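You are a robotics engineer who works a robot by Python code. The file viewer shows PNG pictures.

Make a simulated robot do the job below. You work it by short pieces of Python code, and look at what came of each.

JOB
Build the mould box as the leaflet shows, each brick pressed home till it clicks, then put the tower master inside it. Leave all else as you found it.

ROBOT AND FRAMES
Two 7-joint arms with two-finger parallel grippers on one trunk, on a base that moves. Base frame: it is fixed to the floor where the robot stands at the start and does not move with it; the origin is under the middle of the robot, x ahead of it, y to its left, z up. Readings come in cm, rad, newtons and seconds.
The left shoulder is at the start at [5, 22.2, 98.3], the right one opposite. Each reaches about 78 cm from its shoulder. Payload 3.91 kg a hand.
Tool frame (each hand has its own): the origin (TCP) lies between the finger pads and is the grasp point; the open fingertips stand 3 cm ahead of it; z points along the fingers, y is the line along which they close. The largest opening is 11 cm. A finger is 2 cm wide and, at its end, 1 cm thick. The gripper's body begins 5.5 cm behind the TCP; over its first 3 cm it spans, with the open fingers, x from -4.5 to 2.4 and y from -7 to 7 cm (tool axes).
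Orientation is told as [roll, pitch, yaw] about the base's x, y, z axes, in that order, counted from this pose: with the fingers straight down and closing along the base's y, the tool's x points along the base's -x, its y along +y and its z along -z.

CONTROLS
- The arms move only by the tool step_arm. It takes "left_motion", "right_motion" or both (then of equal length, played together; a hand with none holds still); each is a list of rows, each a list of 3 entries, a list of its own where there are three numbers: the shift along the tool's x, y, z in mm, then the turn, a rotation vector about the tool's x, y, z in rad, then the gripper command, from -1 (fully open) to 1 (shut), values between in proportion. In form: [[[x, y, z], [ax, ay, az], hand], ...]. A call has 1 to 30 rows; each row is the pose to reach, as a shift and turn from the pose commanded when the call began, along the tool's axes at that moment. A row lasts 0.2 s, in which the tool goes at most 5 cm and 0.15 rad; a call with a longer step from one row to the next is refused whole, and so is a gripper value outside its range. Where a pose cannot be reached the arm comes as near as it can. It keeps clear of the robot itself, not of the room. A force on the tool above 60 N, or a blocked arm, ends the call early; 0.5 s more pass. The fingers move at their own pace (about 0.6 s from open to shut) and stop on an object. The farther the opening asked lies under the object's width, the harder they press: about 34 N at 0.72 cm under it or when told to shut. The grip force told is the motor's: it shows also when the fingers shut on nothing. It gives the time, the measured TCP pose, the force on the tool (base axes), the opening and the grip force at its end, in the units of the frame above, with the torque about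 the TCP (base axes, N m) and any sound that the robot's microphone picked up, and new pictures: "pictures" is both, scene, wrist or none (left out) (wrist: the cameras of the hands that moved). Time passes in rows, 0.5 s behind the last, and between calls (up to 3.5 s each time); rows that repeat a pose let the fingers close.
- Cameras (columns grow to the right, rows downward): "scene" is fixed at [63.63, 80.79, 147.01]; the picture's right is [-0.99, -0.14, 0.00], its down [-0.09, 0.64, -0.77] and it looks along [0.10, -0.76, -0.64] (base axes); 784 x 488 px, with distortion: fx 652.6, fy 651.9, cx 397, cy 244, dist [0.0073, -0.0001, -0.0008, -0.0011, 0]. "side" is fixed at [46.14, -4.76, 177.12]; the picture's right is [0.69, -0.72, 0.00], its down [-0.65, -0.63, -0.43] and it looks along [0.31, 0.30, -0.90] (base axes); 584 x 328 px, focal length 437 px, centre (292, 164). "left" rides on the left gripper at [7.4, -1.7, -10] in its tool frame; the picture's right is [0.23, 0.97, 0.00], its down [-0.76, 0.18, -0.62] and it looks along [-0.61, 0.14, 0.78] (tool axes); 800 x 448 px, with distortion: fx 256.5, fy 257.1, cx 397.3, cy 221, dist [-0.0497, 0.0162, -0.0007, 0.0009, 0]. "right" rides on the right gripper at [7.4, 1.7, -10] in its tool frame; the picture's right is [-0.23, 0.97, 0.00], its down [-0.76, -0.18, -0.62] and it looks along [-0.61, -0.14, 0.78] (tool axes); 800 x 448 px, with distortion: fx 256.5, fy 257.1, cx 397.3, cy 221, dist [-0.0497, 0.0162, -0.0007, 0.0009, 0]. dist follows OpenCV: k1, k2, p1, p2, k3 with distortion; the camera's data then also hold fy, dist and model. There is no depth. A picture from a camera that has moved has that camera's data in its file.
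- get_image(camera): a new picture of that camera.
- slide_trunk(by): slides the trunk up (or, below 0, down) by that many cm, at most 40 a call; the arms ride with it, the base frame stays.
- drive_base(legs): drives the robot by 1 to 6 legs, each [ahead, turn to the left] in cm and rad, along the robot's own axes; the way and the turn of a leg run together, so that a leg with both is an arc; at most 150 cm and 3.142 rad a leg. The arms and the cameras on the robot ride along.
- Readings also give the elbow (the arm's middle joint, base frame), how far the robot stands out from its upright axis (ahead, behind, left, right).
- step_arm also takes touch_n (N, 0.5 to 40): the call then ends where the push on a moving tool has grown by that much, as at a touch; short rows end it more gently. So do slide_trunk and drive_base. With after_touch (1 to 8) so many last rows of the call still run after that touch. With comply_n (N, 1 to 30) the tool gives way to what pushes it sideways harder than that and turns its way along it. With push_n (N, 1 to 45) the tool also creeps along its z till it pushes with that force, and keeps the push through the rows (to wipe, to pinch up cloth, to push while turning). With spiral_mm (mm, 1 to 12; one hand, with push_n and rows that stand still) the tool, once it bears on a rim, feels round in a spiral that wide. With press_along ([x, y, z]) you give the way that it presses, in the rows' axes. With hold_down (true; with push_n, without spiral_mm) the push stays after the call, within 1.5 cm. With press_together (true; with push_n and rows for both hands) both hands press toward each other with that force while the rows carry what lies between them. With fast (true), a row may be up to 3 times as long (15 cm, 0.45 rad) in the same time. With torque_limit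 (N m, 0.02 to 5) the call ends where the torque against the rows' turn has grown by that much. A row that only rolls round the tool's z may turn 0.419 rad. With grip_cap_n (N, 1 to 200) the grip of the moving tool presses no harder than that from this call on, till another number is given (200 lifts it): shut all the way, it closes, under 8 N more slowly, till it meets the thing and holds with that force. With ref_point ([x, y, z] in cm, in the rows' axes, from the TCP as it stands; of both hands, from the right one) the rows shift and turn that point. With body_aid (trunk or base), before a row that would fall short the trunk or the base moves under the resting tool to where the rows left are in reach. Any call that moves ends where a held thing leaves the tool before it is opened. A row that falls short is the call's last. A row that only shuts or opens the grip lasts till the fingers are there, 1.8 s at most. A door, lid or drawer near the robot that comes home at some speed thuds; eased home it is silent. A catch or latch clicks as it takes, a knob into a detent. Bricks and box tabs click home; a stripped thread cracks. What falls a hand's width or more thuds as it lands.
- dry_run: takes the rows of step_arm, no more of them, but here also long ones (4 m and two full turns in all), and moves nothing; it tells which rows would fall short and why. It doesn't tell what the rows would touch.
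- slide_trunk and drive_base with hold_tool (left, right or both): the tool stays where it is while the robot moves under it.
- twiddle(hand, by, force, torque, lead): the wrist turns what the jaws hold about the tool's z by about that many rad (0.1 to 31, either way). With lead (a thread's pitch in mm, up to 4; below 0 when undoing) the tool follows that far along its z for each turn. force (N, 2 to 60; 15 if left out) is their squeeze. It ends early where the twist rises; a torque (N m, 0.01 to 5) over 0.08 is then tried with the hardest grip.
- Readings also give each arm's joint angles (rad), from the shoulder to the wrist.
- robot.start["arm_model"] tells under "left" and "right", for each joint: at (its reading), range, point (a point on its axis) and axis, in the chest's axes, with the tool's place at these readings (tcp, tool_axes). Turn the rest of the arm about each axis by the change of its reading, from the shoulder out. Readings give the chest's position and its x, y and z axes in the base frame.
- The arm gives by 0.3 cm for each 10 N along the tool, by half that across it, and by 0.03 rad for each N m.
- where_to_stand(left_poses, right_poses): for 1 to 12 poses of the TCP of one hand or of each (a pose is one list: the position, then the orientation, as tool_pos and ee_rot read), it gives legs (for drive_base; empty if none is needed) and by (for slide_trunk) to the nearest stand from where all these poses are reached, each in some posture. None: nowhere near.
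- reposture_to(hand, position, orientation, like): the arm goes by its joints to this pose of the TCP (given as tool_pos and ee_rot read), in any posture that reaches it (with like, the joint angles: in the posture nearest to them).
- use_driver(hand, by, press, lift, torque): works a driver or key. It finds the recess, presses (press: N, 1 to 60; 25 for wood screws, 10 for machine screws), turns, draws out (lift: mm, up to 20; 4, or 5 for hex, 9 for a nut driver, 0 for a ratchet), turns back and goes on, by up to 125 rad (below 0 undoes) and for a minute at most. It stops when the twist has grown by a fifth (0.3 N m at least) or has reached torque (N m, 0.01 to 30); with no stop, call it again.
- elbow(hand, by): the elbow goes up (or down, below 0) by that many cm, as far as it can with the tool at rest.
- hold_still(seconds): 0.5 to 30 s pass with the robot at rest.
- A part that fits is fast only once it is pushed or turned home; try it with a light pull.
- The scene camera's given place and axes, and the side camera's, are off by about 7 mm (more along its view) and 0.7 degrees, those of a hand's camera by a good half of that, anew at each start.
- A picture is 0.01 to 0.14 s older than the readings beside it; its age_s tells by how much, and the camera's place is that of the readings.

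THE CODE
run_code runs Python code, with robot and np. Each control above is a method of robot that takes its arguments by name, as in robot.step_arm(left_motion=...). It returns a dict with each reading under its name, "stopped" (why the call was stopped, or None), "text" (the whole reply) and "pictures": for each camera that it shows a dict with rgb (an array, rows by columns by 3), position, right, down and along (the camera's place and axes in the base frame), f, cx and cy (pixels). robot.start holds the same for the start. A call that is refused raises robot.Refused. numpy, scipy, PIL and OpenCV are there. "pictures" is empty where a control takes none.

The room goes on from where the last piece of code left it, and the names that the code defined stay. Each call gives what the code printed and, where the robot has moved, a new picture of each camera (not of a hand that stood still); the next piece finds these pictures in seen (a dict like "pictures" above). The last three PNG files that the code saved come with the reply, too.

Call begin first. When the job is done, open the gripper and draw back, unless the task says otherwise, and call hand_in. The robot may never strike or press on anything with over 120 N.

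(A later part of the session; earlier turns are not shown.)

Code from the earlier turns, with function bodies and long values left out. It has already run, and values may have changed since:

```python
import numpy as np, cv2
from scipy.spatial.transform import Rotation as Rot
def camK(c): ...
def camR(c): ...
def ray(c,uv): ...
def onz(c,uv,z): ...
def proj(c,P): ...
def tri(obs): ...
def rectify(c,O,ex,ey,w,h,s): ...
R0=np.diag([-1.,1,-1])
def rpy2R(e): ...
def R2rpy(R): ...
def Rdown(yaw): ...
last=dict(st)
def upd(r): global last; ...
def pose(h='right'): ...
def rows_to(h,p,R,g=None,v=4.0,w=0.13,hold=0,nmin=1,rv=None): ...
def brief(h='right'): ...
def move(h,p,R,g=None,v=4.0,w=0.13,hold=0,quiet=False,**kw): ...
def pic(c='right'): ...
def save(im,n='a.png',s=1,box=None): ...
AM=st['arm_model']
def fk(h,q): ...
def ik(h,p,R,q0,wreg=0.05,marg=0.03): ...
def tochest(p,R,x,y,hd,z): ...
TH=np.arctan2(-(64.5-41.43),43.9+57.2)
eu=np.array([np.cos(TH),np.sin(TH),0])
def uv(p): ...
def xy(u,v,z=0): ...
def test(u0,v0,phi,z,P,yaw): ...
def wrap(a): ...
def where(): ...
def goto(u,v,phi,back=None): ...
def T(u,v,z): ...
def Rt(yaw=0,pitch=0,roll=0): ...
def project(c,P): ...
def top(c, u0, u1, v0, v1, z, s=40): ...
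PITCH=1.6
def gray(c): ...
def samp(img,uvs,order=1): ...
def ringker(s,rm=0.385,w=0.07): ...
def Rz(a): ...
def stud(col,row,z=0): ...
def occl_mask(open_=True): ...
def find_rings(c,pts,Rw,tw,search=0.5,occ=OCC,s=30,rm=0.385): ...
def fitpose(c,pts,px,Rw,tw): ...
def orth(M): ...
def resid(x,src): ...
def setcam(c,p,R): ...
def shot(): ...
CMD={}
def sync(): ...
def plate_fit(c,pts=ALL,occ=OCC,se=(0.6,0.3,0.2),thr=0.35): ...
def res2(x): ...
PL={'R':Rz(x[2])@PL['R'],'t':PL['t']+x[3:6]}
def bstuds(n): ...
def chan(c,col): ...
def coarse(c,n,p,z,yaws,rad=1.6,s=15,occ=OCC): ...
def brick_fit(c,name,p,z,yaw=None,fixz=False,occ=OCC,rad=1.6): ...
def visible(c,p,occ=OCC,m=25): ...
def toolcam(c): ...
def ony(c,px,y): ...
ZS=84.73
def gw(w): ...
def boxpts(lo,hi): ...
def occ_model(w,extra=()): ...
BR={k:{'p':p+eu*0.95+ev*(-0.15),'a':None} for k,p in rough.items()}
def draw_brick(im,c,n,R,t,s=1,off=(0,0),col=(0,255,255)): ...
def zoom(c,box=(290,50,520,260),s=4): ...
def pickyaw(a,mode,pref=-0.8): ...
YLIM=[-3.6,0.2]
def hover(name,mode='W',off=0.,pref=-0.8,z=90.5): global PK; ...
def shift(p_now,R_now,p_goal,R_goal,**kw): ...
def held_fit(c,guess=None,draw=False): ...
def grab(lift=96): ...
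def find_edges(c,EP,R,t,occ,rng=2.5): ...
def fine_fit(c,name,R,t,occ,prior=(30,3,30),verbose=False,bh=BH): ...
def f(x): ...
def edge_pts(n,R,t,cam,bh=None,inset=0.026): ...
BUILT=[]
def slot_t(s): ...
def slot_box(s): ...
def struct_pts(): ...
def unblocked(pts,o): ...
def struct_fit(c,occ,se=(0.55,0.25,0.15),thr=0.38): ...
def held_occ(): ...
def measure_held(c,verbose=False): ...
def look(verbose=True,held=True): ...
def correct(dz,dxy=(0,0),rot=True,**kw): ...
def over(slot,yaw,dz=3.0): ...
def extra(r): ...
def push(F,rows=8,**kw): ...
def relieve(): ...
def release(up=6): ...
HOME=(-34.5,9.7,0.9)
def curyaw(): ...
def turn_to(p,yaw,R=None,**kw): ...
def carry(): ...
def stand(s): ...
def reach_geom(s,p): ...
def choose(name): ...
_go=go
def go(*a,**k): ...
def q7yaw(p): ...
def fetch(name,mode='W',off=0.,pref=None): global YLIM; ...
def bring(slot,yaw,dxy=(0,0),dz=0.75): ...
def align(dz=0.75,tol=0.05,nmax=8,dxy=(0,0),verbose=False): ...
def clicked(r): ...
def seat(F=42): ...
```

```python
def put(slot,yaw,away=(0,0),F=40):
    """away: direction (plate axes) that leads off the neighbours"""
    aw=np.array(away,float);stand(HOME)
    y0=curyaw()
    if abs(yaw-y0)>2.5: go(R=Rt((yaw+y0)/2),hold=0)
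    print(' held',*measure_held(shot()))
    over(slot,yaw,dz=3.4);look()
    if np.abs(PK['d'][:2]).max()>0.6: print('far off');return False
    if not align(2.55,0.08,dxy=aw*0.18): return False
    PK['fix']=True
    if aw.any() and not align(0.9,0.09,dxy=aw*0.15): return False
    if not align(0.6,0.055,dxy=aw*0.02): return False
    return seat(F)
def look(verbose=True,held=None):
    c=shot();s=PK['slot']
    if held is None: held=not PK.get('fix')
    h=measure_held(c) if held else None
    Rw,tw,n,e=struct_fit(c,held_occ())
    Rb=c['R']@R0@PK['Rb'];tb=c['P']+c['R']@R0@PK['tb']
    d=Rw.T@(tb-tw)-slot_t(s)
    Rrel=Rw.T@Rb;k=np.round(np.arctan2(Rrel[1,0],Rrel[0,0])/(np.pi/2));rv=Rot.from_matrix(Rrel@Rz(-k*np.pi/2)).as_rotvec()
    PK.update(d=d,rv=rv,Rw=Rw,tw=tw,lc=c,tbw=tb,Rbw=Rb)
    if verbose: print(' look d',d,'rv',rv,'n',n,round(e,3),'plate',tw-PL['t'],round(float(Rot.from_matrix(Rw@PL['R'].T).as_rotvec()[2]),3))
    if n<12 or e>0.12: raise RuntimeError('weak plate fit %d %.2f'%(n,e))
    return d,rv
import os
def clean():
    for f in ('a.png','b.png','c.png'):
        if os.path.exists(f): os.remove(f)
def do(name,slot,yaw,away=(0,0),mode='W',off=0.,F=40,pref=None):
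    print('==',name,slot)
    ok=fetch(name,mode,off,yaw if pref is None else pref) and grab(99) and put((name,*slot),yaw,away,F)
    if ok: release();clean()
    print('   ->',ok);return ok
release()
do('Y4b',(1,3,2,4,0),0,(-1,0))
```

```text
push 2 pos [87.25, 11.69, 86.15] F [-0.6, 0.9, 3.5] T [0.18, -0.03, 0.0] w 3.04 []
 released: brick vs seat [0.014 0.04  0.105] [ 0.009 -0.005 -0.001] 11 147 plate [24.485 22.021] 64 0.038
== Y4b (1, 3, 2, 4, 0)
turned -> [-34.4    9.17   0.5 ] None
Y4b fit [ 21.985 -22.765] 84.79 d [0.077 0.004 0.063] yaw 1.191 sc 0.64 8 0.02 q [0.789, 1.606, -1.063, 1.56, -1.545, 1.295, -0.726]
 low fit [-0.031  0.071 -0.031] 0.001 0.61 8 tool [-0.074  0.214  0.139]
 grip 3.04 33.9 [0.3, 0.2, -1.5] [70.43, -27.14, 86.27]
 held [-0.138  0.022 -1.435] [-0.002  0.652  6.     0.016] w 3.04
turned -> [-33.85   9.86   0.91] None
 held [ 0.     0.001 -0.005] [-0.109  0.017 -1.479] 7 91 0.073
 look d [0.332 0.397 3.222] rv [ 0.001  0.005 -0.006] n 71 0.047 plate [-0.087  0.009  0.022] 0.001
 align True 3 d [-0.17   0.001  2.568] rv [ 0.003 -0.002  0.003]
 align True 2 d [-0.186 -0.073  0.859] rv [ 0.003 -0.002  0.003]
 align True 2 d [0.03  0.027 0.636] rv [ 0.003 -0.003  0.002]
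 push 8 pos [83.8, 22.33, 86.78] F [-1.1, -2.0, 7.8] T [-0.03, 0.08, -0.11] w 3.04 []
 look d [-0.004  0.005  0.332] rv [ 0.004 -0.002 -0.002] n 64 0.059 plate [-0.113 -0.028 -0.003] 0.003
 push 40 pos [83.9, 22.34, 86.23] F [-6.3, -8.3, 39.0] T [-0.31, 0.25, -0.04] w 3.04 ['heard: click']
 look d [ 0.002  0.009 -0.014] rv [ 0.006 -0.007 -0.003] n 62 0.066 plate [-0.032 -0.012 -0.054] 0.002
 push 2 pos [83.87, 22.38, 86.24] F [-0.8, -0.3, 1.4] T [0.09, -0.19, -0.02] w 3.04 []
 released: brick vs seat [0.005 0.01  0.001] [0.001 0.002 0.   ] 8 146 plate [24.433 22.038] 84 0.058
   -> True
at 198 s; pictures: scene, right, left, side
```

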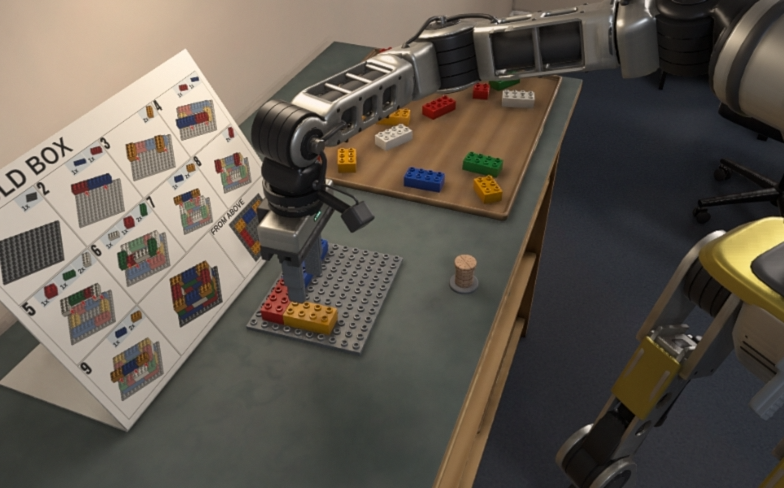

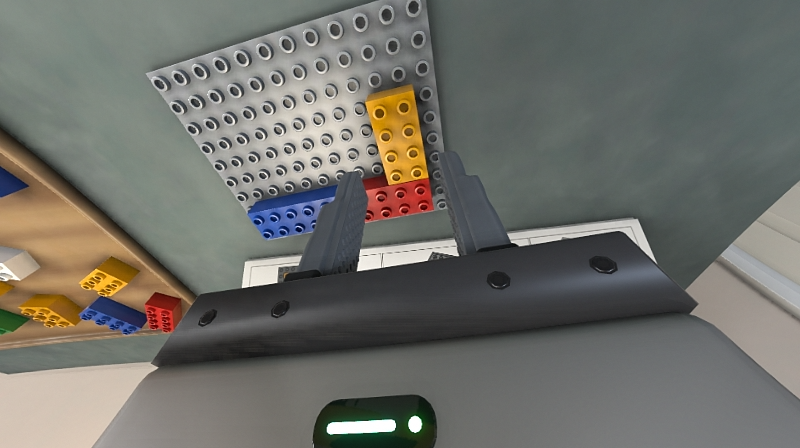

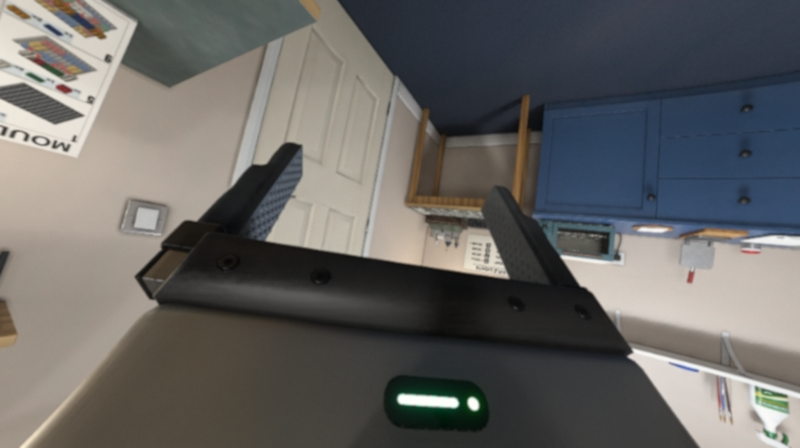

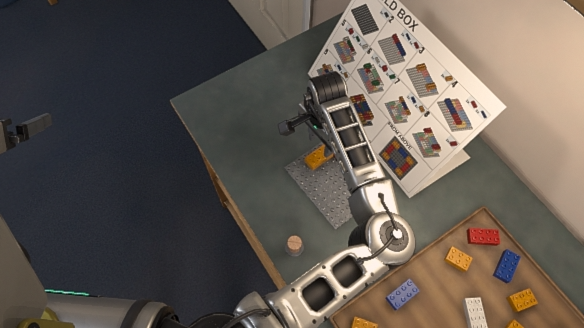

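```python
def rect(c,a,hx,hy):
    xs=np.linspace(-1,1,15);P=np.array([(x*hx,s*hy) for x in xs for s in (-1,1)]+[(s*hx,x*hy) for x in xs for s in (-1,1)])
    return P@Rz(a)[:2,:2].T+c[:2]
def clearance(name,mode='W',off=0.):
    b=BR[name];n=int(name[1]);w=n*PITCH if mode=='L' else 3.2;a=b['a']+(np.pi/2 if mode=='L' else 0);res=[]
    for sg in (-1,1):
        F=rect(b['p']+Rz(a)@[0,sg*((w+1.5)/2+0.5),0],a,1.05+abs(off),0.55)
        for k,o in BR.items():
            if k==name or o.get('used'): continue
            m=int(k[1])
            if o['a'] is None: d=np.linalg.norm(F-o['p'][:2],axis=1).min()-np.hypot(m*.8,1.6)
            else: q=np.abs((F-o['p'][:2])@Rz(o['a'])[:2,:2])-[m*.8,1.6];d=(np.linalg.norm(np.maximum(q,0),axis=1)+np.minimum(q.max(1),0)).min()
            res.append((round(float(d),2),k))
        U=np.array([uv([*f,0]) for f in F]);res.append((round(float(min(U[:,0].min()-5.6,46.6-U[:,0].max(),-3.2-U[:,1].max(),U[:,1].min()+55)),2),'rim'))
    return min(res)
for k,b in BR.items():
    if b['a'] is not None and not b.get('used'): print(k,clearance(k),clearance(k,'L'))
_grab=grab
def grab(lift=99):
    cl=clearance(PK['name'],PK['mode'],PK['off']);print(' clearance',cl)
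    if cl[0]<0.3: return False
    return _grab(lift)
do('Y4a',(9,3,2,4,0),0,(-1,0))
```

```text
R4b (3.49, 'R2a') (1.4, 'Y4a')
Y3b (0.65, 'B4a') (1.57, 'Y4a')
Y4a (1.44, 'W4c') (0.74, 'Y3b')
B4a (1.22, 'rim') (-1.4, 'rim')
W4c (2.96, 'Y4a') (1.73, 'Y4a')
R4c (0.45, 'rim') (-1.29, 'rim')
Y3c (1.27, 'R4c') (0.58, 'rim')
G4c (1.69, 'Y3d') (1.81, 'rim')
B4b (0.62, 'rim') (2.8, 'rim')
Y3d (0.75, 'rim') (0.68, 'rim')
== Y4a (9, 3, 2, 4, 0)
turned -> [-34.39   9.51   0.7 ] None
Y4a fit [ 33.371 -25.545] 84.74 d [0.06  0.064 0.007] yaw 0.216 sc 0.68 8 0.03 q [0.747, 1.51, -1.004, 0.888, -1.445, 1.346, -0.169]
 clearance (1.44, 'W4c')
 low fit [-0.03  -0.11   0.092] 0.001 0.63 8 tool [-0.123 -0.119  0.14 ]
 grip 3.03 33.8 [-0.5, -0.2, -0.6] [80.89, -32.15, 86.35]
 held [-0.029  0.024 -1.514] [-0.001  0.592  7.     0.05 ] w 3.03
turned -> [-34.11   9.4    0.9 ] None
 held [ 0.    -0.009 -0.004] [ 0.02   0.013 -1.595] 7 91 0.096
 look d [-0.015  0.01   3.382] rv [-0.002 -0.    -0.002] n 60 0.054 plate [0.009 0.041 0.072] 0.001
 align True 1 d [-0.203 -0.045  2.663] rv [-0.002 -0.001 -0.002]
 align True 1 d [-0.112  0.012  0.92 ] rv [-0.002 -0.001 -0.001]
 align True 2 d [ 0.004 -0.015  0.472] rv [-0.002 -0.001 -0.002]
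 push 8 pos [81.75, 9.88, 86.81] F [-0.7, -1.4, 8.7] T [-0.02, 0.07, 0.06] w 3.03 []
 look d [-0.002  0.009  0.337] rv [-0.001 -0.002 -0.001] n 51 0.058 plate [-0.027  0.06  -0.021] 0.001
 push 40 pos [81.85, 9.78, 86.36] F [-4.7, -4.2, 39.2] T [-0.2, 0.23, 0.04] w 3.03 ['heard: click']
 look d [-0.     0.008 -0.012] rv [ 0.002 -0.01  -0.004] n 50 0.052 plate [ 0.018  0.029 -0.005] 0.001
 push 2 pos [81.84, 9.79, 86.37] F [0.1, 0.1, 1.2] T [0.09, -0.19, -0.01] w 3.03 []
 released: brick vs seat [-0.002  0.004  0.006] [ 0.005 -0.    -0.001] 8 147 plate [24.444 22.048] 72 0.059
   -> True
at 234 s; pictures: scene, right, side
```

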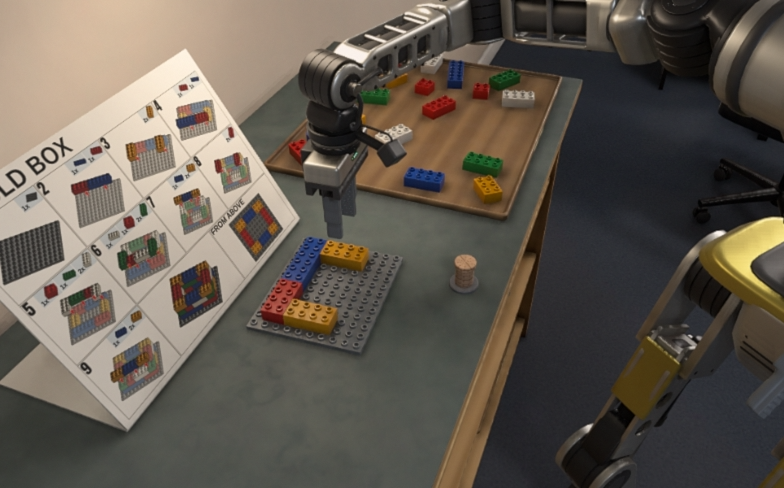

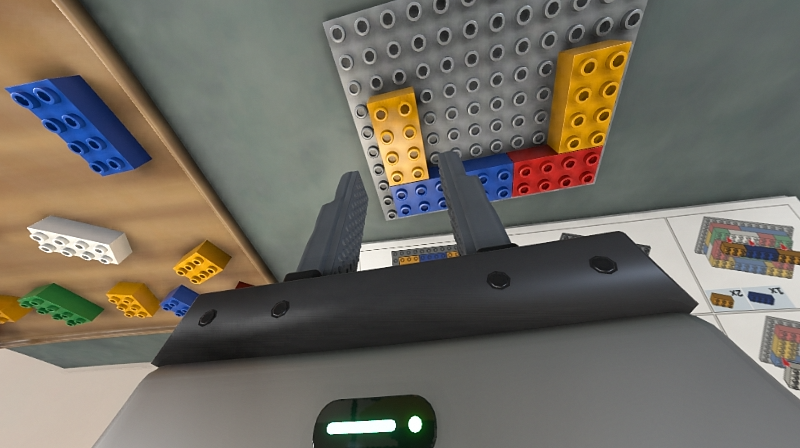

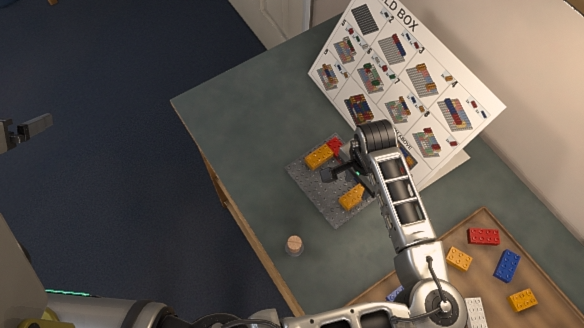

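```python
do('R4b',(7,7,4,2,0),0,(-1,0),mode='L')
```

```text
== R4b (7, 7, 4, 2, 0)
turned -> [-34.19   9.75   0.5 ] None
R4b fit [ 26.19  -32.454] 84.73 d [ 0.119 -0.045  0.002] yaw 1.1 sc 0.58 8 0.03 q [0.703, 1.52, -0.942, 1.105, -1.497, 1.342, 0.534]
 clearance (4.15, 'R2b')
 low fit [-0.02   0.028  0.021] 0.001 0.53 8 tool [0.354 0.157 0.046]
 grip 6.24 33.8 [-0.5, -0.3, -0.2] [72.28, -37.46, 86.5]
 held [ 0.08   0.01  -1.669] [1.572 0.491 6.    0.046] w 6.24
turned -> [-34.46   9.43   0.91] None
 held [ 0.001  0.003 -0.   ] [ 0.098  0.008 -1.68 ] 6 117 0.062
 look d [ 0.305 -0.137  3.537] rv [ 0.001  0.004 -0.001] n 44 0.037 plate [-0.016 -0.041  0.026] 0.0
 align True 3 d [-0.136  0.02   2.554] rv [ 0.003  0.002 -0.001]
 align True 3 d [-0.153 -0.013  0.836] rv [-0.004  0.001 -0.001]
 align True 2 d [-0.068  0.026  0.593] rv [ 0.005  0.003 -0.001]
 push 8 pos [77.21, 12.06, 86.85] F [-1.9, -1.5, 6.5] T [-0.03, 0.07, -0.01] w 6.24 []
 look d [-0.003  0.001  0.308] rv [ 0.002 -0.003  0.   ] n 29 0.033 plate [-0.021  0.018  0.03 ] -0.002
 push 40 pos [77.22, 11.99, 86.45] F [-6.3, -5.0, 40.2] T [-0.3, 0.28, 0.02] w 6.24 ['heard: click']
 look d [ 0.023  0.011 -0.067] rv [ 0.002 -0.011  0.   ] n 32 0.052 plate [-0.036 -0.07   0.009] -0.003
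 push 2 pos [77.24, 11.97, 86.46] F [1.3, 0.8, 2.2] T [-0.13, -0.07, 0.07] w 6.24 []
 released: brick vs seat [0.024 0.009 0.008] [0.006 0.009 0.005] 5 162 plate [24.437 22.083] 57 0.043
   -> True
at 274 s; pictures: scene, right, left, side
```

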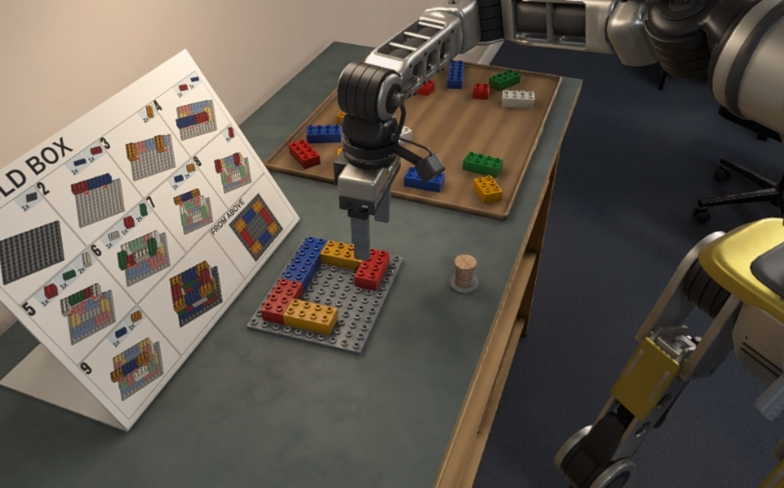

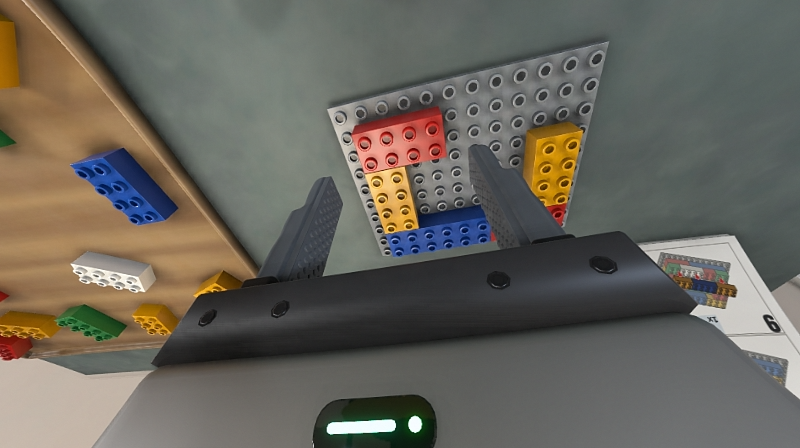

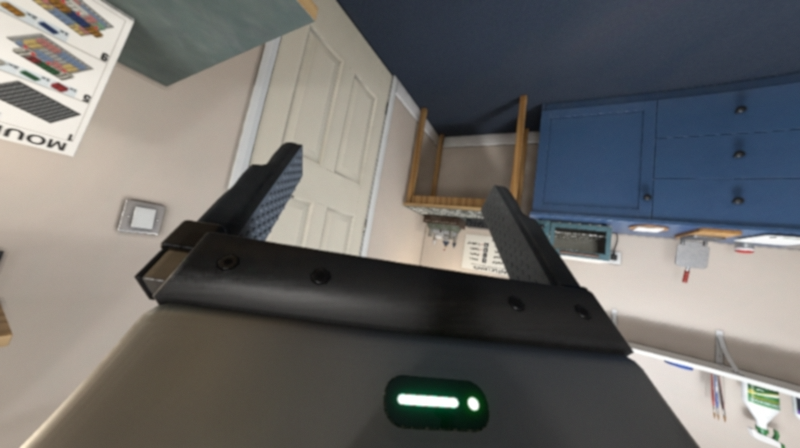

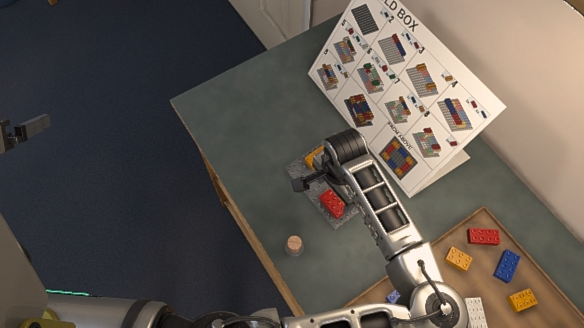

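```python
carry()
Lp,LR=pose('left');print(Lp,last['left_joint angles'])
x,y,h=last['robot x, y, heading']
move('left',np.array([x,y,0])+Rz(h)@[42,28,118],rpy2R([0,0,h+0.3]))
move('left',np.array([x,y,0])+Rz(h)@[42,28,118],rpy2R([0,0,h+1.7]))
cL=pic('left');save(cL,'a.png',1.5)
im=rectify(cL,[100,120,0],[0,-1,0],[-1,0,0],240,240,3);save(im,'b.png')
move('left',np.array([x,y,0])+Rz(h)@[42,28,118],rpy2R([0,0,h+0.3]))
move('left',Lp,LR);print(last['left_elbow'],last['stands out'])
```

```text
[ 39.44  56.11 114.  ] [1.25, 0.901, -0.7, 2.512, 1.093, -1.96, 1.229]
left pos [37.42, 65.05, 118.25] rot [-0.005, 0.004, 0.98] F [0.0, 0.1, 0.6] w 11.03 q [1.939, 0.946, -1.391, 1.653, 1.854, -2.018, 1.087] stop None
left pos [37.48, 65.34, 117.87] rot [0.0, -0.007, 2.394] F [0.1, -0.3, 0.4] w 11.03 q [2.199, 0.942, -1.763, 1.656, 1.962, -1.861, 2.44] stop None
left pos [37.41, 65.03, 118.05] rot [-0.004, -0.008, 0.978] F [0.9, 1.4, -0.4] w 11.03 q [2.11, 0.96, -1.627, 1.672, 1.925, -1.911, 1.058] stop None
left pos [39.42, 56.25, 113.79] rot [-0.006, -0.79, 0.699] F [0.5, -0.3, -0.4] w 11.03 q [2.086, 1.108, -1.611, 2.508, 1.265, -1.504, 1.421] stop None
[6.48, 65.24, 124.22] [45.6, 29.3, 53.8, 55.9]
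at 286 s; pictures: scene, right, side, a.png, b.png
```

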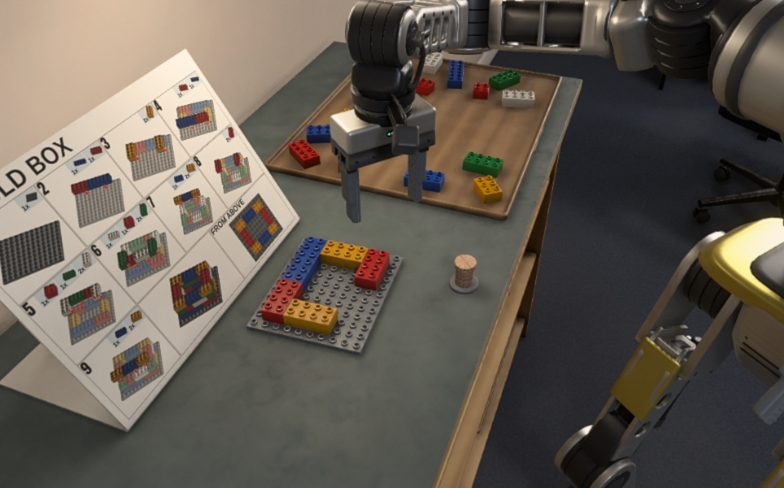

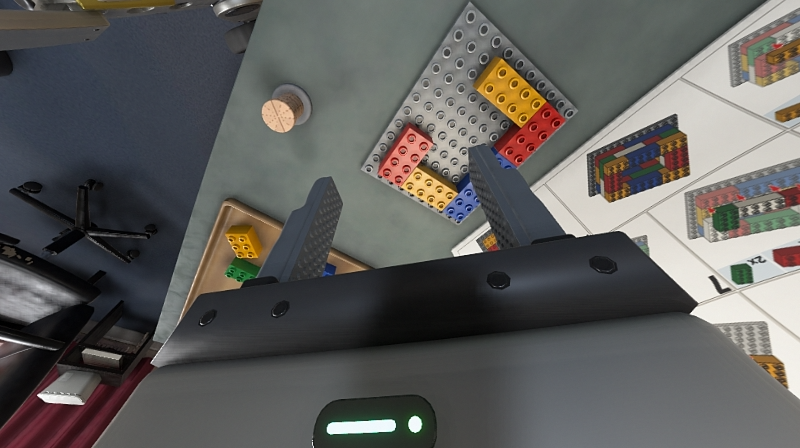

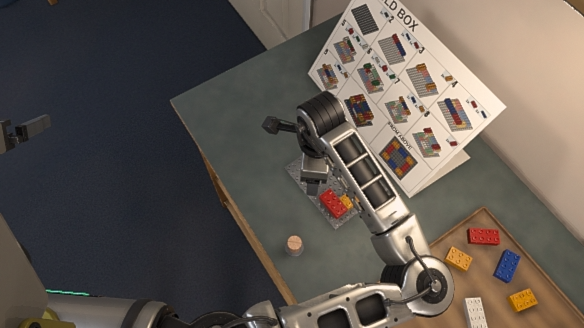

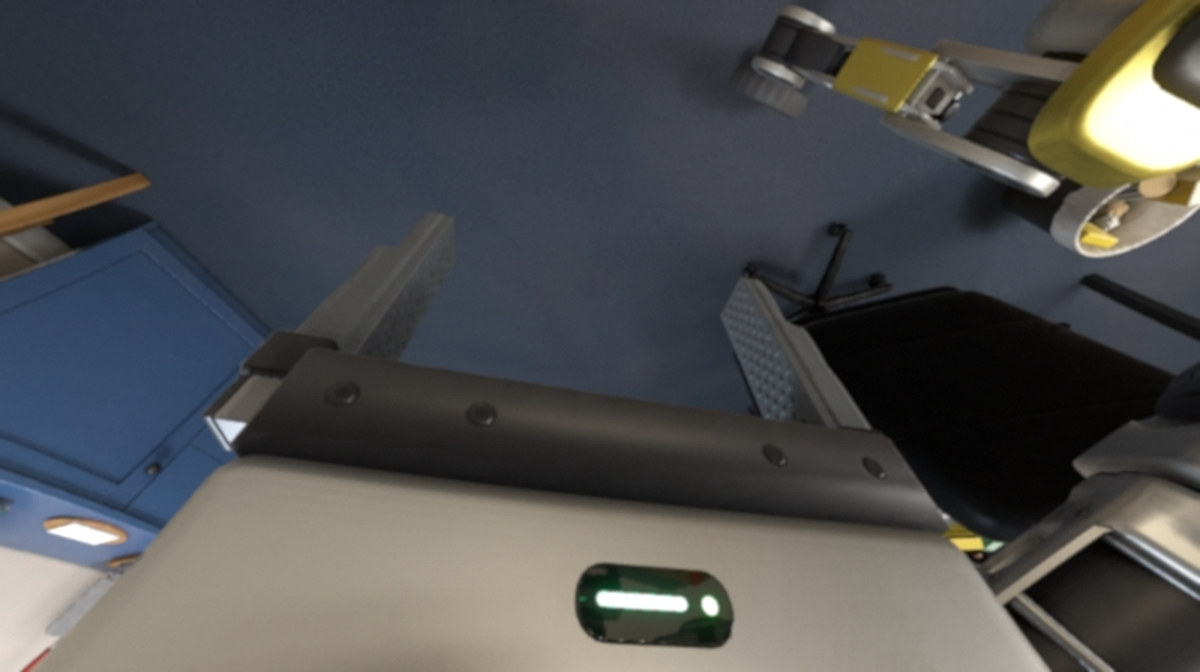

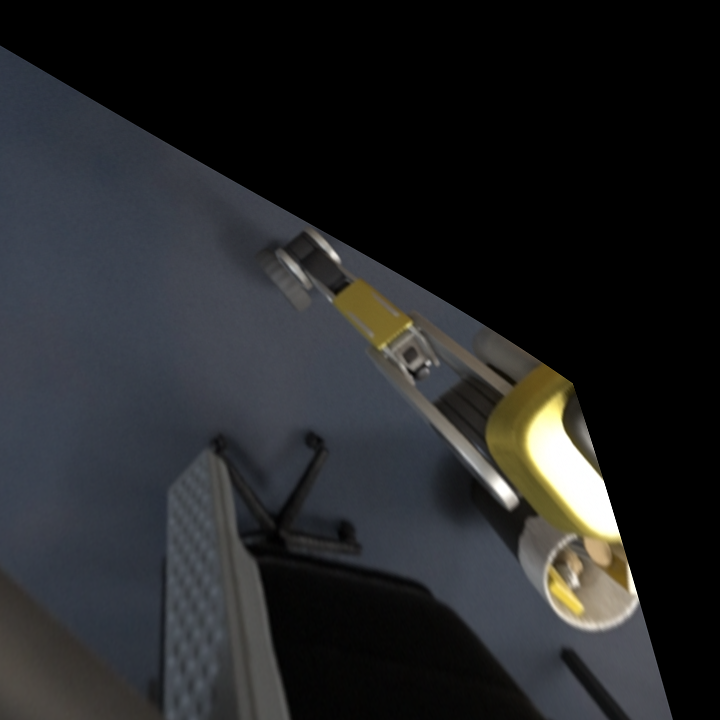

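```python
px=np.array([(800,325),(950,290),(1160,375),(1000,540),(920,490)])/1.5
for z in (50,80,100,110,115): print(z,onz(cL,px,z)[:,:2].round(0).tolist())
move('left',np.array([x,y,0])+Rz(h)@[45,16,116],rpy2R([0,-1.2,h-0.2]))
r=upd(robot.elbow(hand='left',by=-30));print(last['left_elbow'],last['stands out'],last['left_joint angles'],last['left_tool_pos'],extra(r))
```

```text
50 [[-35.0, 46.0], [-42.0, 11.0], [-106.0, -43.0], [-222.0, -14.0], [-147.0, 20.0]]
80 [[-4.0, 52.0], [-9.0, 30.0], [-48.0, -2.0], [-120.0, 15.0], [-73.0, 36.0]]
100 [[16.0, 56.0], [13.0, 43.0], [-10.0, 24.0], [-51.0, 35.0], [-24.0, 47.0]]
110 [[26.0, 58.0], [24.0, 50.0], [10.0, 38.0], [-17.0, 44.0], [1.0, 52.0]]
115 [[31.0, 59.0], [30.0, 53.0], [19.0, 45.0], [1.0, 49.0], [13.0, 55.0]]
left pos [47.4, 57.39, 116.17] rot [0.005, -1.2, 0.475] F [0.6, -0.6, 0.6] w 11.03 q [1.936, 1.073, -1.686, 2.457, 0.668, -1.194, 1.417] stop None
[25.91, 51.44, 94.84] [49.3, 29.3, 30.3, 56.0] [0.653, 0.108, -0.164, 2.456, 0.209, -1.864, 0.185] [47.43, 57.34, 116.16] ['left hand out of reach, approached as far as the arm can: row 1']
at 290 s; pictures: scene, left, side
```

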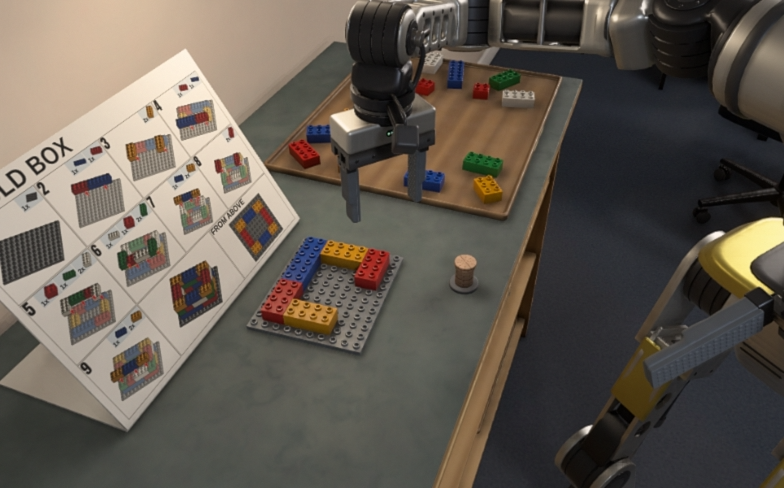

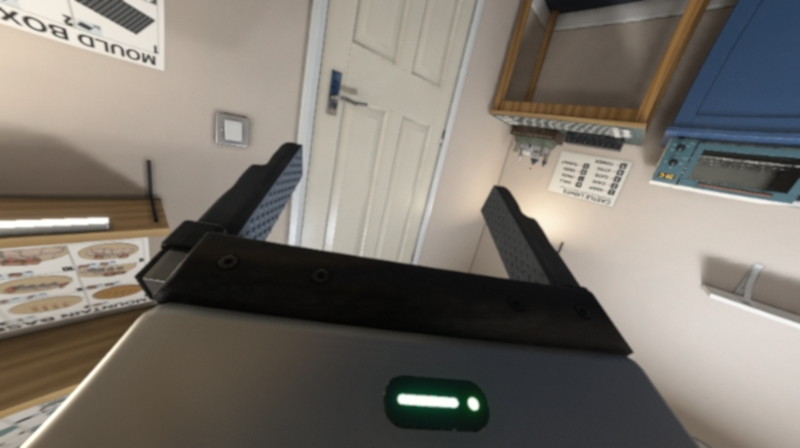

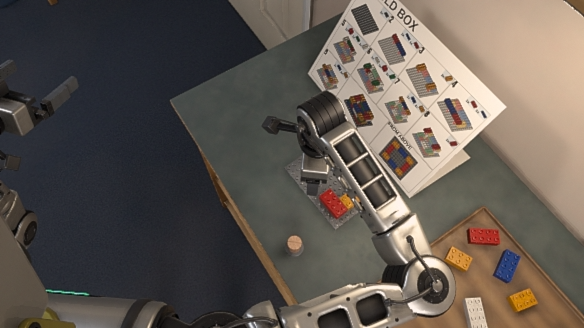

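```python
cL=seen['left'];o=np.array(cL['position']);print(uv(o),o[2])
for px in [(163,200),(168,228),(0,197),(0,245),(150,162),(157,220),(232,130)]:
    d=ray(cL,[px])[0]
    print(px,[(u,uv(o+d*(u-uv(o)[0])/(d@eu))[1].round(0),(o+d*(u-uv(o)[0])/(d@eu))[2].round(0)) for u in (35,45,61)])
```

```text
[-27.319  45.328] 112.94
(163, 200) [(35, np.float64(49.0), np.float64(132.0)), (45, np.float64(49.0), np.float64(135.0)), (61, np.float64(50.0), np.float64(140.0))]
(168, 228) [(35, np.float64(49.0), np.float64(138.0)), (45, np.float64(50.0), np.float64(142.0)), (61, np.float64(51.0), np.float64(148.0))]
(0, 197) [(35, np.float64(32.0), np.float64(132.0)), (45, np.float64(30.0), np.float64(135.0)), (61, np.float64(27.0), np.float64(140.0))]
(0, 245) [(35, np.float64(31.0), np.float64(139.0)), (45, np.float64(29.0), np.float64(143.0)), (61, np.float64(25.0), np.float64(150.0))]
(150, 162) [(35, np.float64(47.0), np.float64(125.0)), (45, np.float64(47.0), np.float64(127.0)), (61, np.float64(48.0), np.float64(130.0))]
(157, 220) [(35, np.float64(48.0), np.float64(136.0)), (45, np.float64(48.0), np.float64(140.0)), (61, np.float64(49.0), np.float64(146.0))]
(232, 130) [(35, np.float64(60.0), np.float64(117.0)), (45, np.float64(62.0), np.float64(118.0)), (61, np.float64(66.0), np.float64(119.0))]
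at 290 s; pictures: none, as the robot has not moved
```

```python
def finger_gap(slot,yaw):
    R=Rdown(yaw);p=slot_t(slot)-R@R0@PK['tb'];res=[(9,'')]
    for sg in (-1,1):
        F=rect(p+R@[0,sg*(PK['w']/2+0.75),0],yaw,1.0,0.75)
        for s in BUILT:
            if s[5]<slot[5]: continue
            lo,hi=slot_box(s);q=np.abs(F-(lo+hi)[:2]/2)-(hi-lo)[:2]/2
            res.append((round(float((np.linalg.norm(np.maximum(q,0),axis=1)+np.minimum(q.max(1),0)).min()),2),s[0]))
    return min(res)
_put=put
def put(slot,yaw,away=(0,0),F=40):
    measure_held(shot());g=finger_gap(slot,yaw);print(' finger gap',g)
    if g[0]<0.25: return False
    return _put(slot,yaw,away,F)
def survey(names):
    c=shot();occ=occ_model(last['right_width'])
    for k in names:
        b=BR[k]
        if b.get('used') or not visible(c,b['p'],occ,30): continue
        t,a,sc,n,e=brick_fit(c,k,b['p'],ZS,b['a'],fixz=True,occ=occ,rad=1.0)
        if sc>0.4 and n>=int(k[1])*1.5: b['p'],b['a']=t,a
        print(k,uv(t),round(a-TH,2),round(sc,2),n)
    return c
stand((-33.5,-22,0.6))
go(T(25,-44,101),Rt(-1.57),g=-1,hold=2);c1=survey(BR)
go(T(33,-44,101),Rt(-1.57),hold=2);c2=survey(BR)
save(np.hstack([top(c,2,50,-60,-28,ZS,20) for c in (c1,c2)]),'a.png')
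```

```text
drove [[0.0, 0.69], [-31.44, 0.0], [0.0, -1.0]] -> [-33.34 -23.65   0.59] None
R4a [ 43.458 -50.659] 2.34 0.56 8
W4a [ 33.965 -51.286] 1.59 0.27 4
B6a [ 27.314 -47.73 ] 1.82 0.58 12
G4a [ 16.829 -48.81 ] 1.02 0.51 8
Y3a [ 38.968 -41.159] 1.07 0.64 6
R2a [ 31.638 -39.737] 1.42 0.56 4
R2b [ 20.126 -41.986] 1.75 0.54 4
W4b [ 12.214 -41.326] 0.23 0.56 8
right pos [76.31, -49.81, 101.03] rot [-0.001, -0.001, -1.794] F [-0.6, 0.0, 0.1] w 11.02 q [1.098, 1.222, -0.799, 1.264, -1.827, 1.827, -1.035] stop None
   err [-0.174  0.429  0.03 ] [-0.001  0.001  0.   ]
W4a [ 34.061 -51.352] 1.59 0.5 8
B6a [ 27.382 -47.781] 1.82 0.56 12
G4a [ 16.807 -48.854] 1.01 0.23 4
Y3a [ 39.119 -41.174] 1.07 0.64 6
R2a [ 31.737 -39.736] 1.42 0.58 4
R2b [ 20.145 -41.992] 1.75 0.54 4
W4b [ 12.191 -41.337] 0.23 0.54 8
at 301 s; pictures: scene, right, left, side, a.png
```

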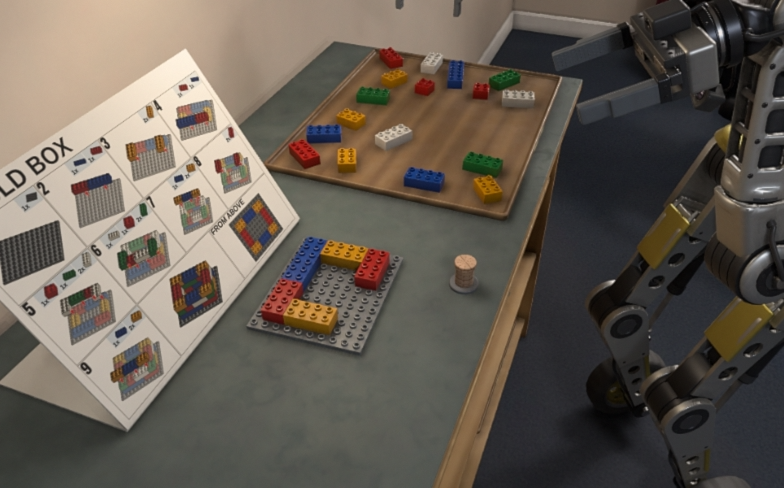

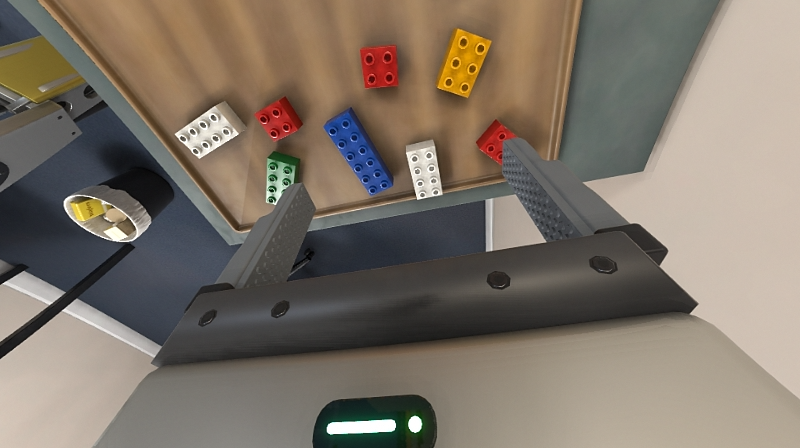

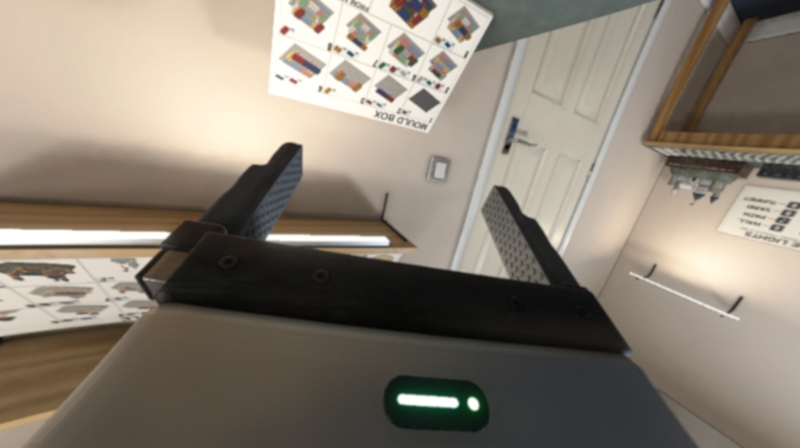

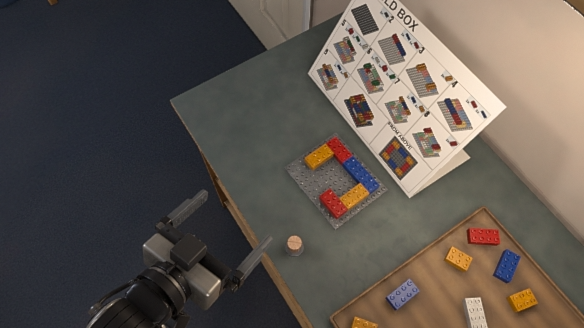

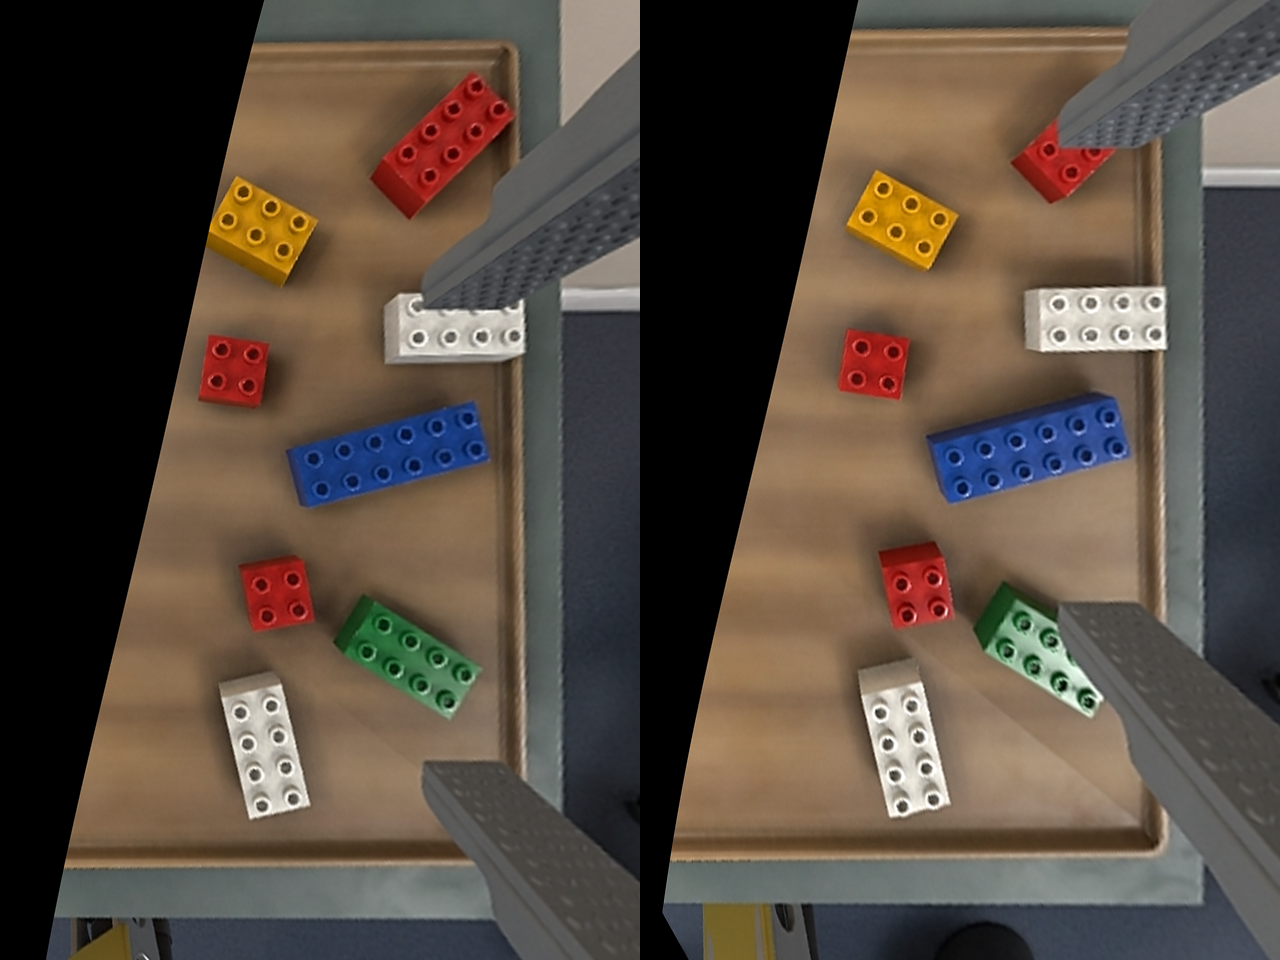

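```python
_choose=choose
def choose(name):
    s=where();d,a=reach_geom(s,BR[name]['p'])
    if 32<d<53 and -0.9<a<0.4: return (0,s,d,a)
    return _choose(name)
for k,b in BR.items():
    if b['a'] is not None and not b.get('used'): print(k,clearance(k),clearance(k,'L'))
do('B6a',(1,7,6,2,0),-np.pi/2,(-1,1),off=0.25,F=45)
```

```text
R4a (-0.03, 'rim') (-1.09, 'rim')
W4a (0.53, 'B6a') (-1.37, 'rim')
B6a (1.49, 'W4a') (0.57, 'rim')
G4a (3.52, 'rim') (0.29, 'R2b')
Y3a (2.36, 'R2a') (1.03, 'G4b')
R2a (2.02, 'Y3a') (2.33, 'B6a')
R2b (1.03, 'W4b') (1.11, 'G4a')
W4b (3.12, 'G4a') (1.06, 'R2b')
Y3b (0.65, 'B4a') (1.72, 'rim')
B4a (1.22, 'rim') (-1.4, 'rim')
W4c (4.71, 'Y3b') (3.78, 'Y3c')
R4c (0.45, 'rim') (-1.29, 'rim')
Y3c (1.27, 'R4c') (0.58, 'rim')
G4c (1.69, 'Y3d') (1.81, 'rim')
B4b (0.62, 'rim') (2.8, 'rim')
Y3d (0.75, 'rim') (0.68, 'rim')
== B6a (1, 7, 6, 2, 0)
B6a fit [ 27.34  -47.827] 84.82 d [-0.051 -0.035  0.089] yaw 1.825 sc 0.62 12 0.03 q [0.733, 1.484, -0.915, 1.499, -1.621, 1.389, -1.239]
 clearance (1.45, 'W4a')
 low fit [-0.044  0.131 -0.017] -0.003 0.59 12 tool [ 0.068  0.09  -0.063]
 grip 3.07 34.4 [-0.2, -0.1, -0.1] [70.11, -52.89, 86.47]
 held [-0.399  0.005 -1.571] [-0.001  0.551 10.     0.052] w 3.07
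 finger gap (0.97, 'Y4b')
right pos [65.12, -32.23, 101.06] rot [0.003, 0.003, -1.231] F [-0.3, -0.1, 0.6] w 3.07 q [1.021, 1.154, -0.812, 1.946, -1.686, 1.873, -0.852] stop None
   err [-0.42  -0.239  0.06 ] [ 0.004 -0.002 -0.   ]
drove [[0.0, 1.01], [33.37, 0.0], [0.0, -0.71]] -> [-33.74   9.54   0.88] None
 held [ 0.004 -0.004  0.002] [-0.373  0.021 -1.612] 10 126 0.07
 look d [-0.217  0.15   3.419] rv [-0.004 -0.012  0.004] n 34 0.066 plate [-0.038 -0.021 -0.024] -0.0
 align True 2 d [-0.147  0.177  2.524] rv [ 0.003 -0.001 -0.003]
 align True 1 d [-0.19   0.085  0.871] rv [ 0.002 -0.001 -0.002]
 align True 8 d [-0.031 -0.012  0.554] rv [ 0.002 -0.     0.   ]
 push 8 pos [78.51, 19.54, 86.81] F [0.5, -1.7, 7.6] T [-0.11, -0.02, 0.05] w 3.07 []
 look d [ 0.    -0.007  0.315] rv [ 0.003 -0.004 -0.   ] n 29 0.053 plate [-0.002 -0.105  0.023] -0.004
 push 45 pos [78.61, 19.53, 86.19] F [-5.3, -8.3, 45.7] T [-0.23, 0.19, 0.09] w 3.07 ['heard: click']
 look d [ 0.005  0.056 -0.348] rv [ 0.011 -0.008 -0.001] n 27 0.049 plate [ 0.095 -0.113 -0.002] -0.004
 push 2 pos [78.48, 19.65, 86.08] F [-0.4, -0.8, 2.2] T [0.23, -0.39, -0.07] w 3.07 []
 released: brick vs seat [0.007 0.007 0.036] [-0.001 -0.002 -0.005] 12 172 plate [24.409 22.067] 51 0.057
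   -> True
at 337 s; pictures: scene, right, left, side
```

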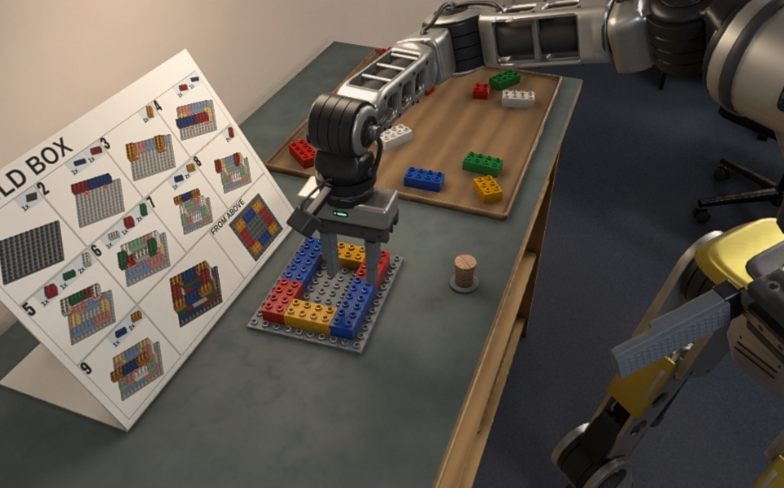

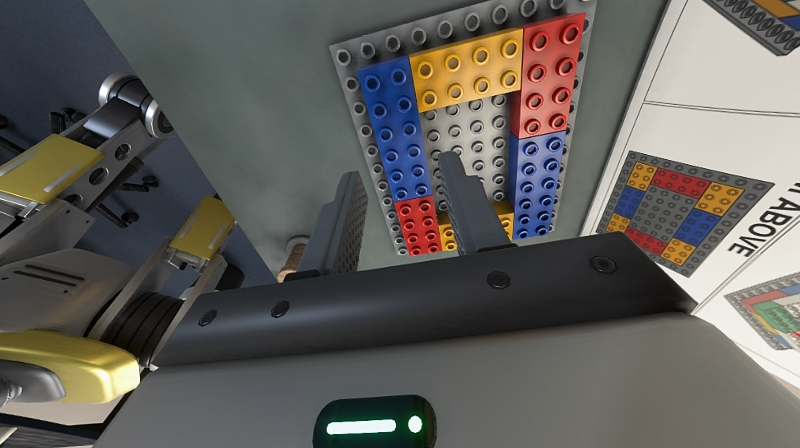

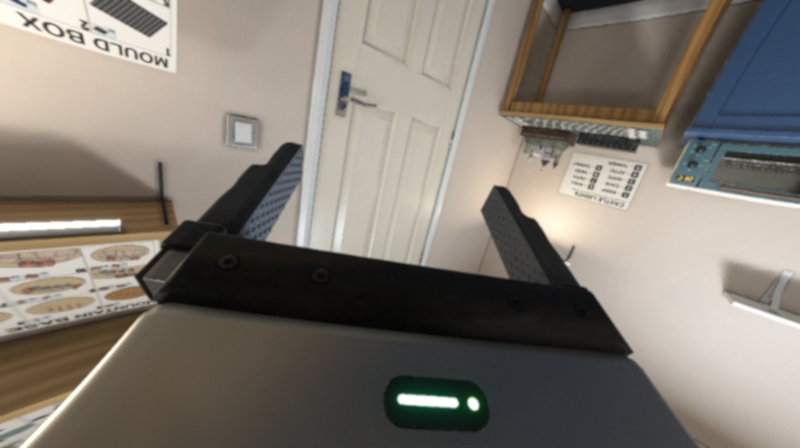

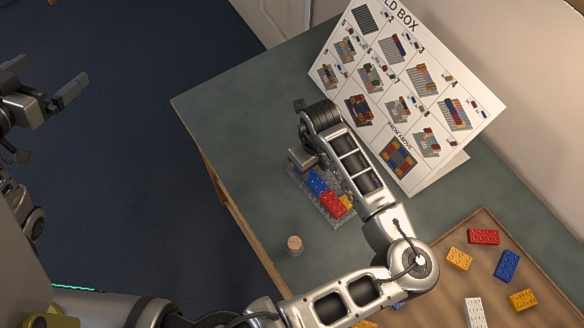

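```python
def inspect(views,w=11):
    pts,cols=struct_pts();rays=[[] for _ in pts];cs=[]
    for (du,dv,z,yaw) in views:
        turn_to(np.r_[(PL['t']+PL['R']@[du,dv,0])[:2],z],yaw,g=gw(w),hold=2);c=shot();cs.append(c);occ=occ_model(last['right_width'])
        Rw,tw,n,e=struct_fit(c,occ);o0=Rw.T@(c['position']-tw);k=unblocked(pts,o0)
        for i in np.where(k)[0]:
            o=find_rings(chan(c,cols[i]),pts[i:i+1],Rw,tw,0.2,occ)[0]
            if o[4]>0.38: d=pts[i]+[o[0],o[1],0]-o0;rays[i].append((o0,d/np.linalg.norm(d)))
    Z=np.full((len(pts),3),np.nan)
    for i,rr in enumerate(rays):
        if len(rr)<2: continue
        A=sum(np.eye(3)-np.outer(d,d) for o,d in rr);b=sum((np.eye(3)-np.outer(d,d))@o for o,d in rr)
        if np.linalg.eigvalsh(A)[0]>0.1: Z[i]=np.linalg.solve(A,b)-pts[i]
    print('height error per stud, in 0.01 cm (back row first)')
    for r_ in range(10): print(' '.join('   .' if np.isnan(Z[c_*10+r_,2]) else '%4d'%round(Z[c_*10+r_,2]*100) for c_ in range(12)))
    print('largest sideways',np.nanmax(np.abs(Z[:,:2])))
    return cs
cs=inspect([(0,-2,95,-1.57),(0,0,95,0),(-2,3,95,0.5),(0,0,95,-3.1),(0,2,95,-0.8)][:2]+[(0,3,95,0.4),(-2,-3,95,-2.4),(-2,0,96,-3.1)])
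```

```text
height error per stud, in 0.01 cm (back row first)
   .    .    .    .    .    .    .    .    .    .    .    .
   .   -1   -1   -2   -2   -3    .    .    .    .    .    .
   .    0    1    0    2    2    4    4    2    .   -3    .
   .   -1    1   -1    1    1    2    4    3    0    0    .
   .    0    0    2    3    7    8    .    .   -1   -3    .
   .    0    0    3    3    4    3    .    .    0   -2    .
   .   -1   -1    .    .    .    .    .    .   -1   -3    .
   .    0    0    0    0   -1   -1   -1    .   -1   -2    .
   .    1   -1   -2   -1   -1   -2   -2   -2   -3   -3    .
   .    .    .    .    .    .    .    .    .    .    .    .
largest sideways 0.024534375497625494
at 350 s; pictures: scene, right, side
```

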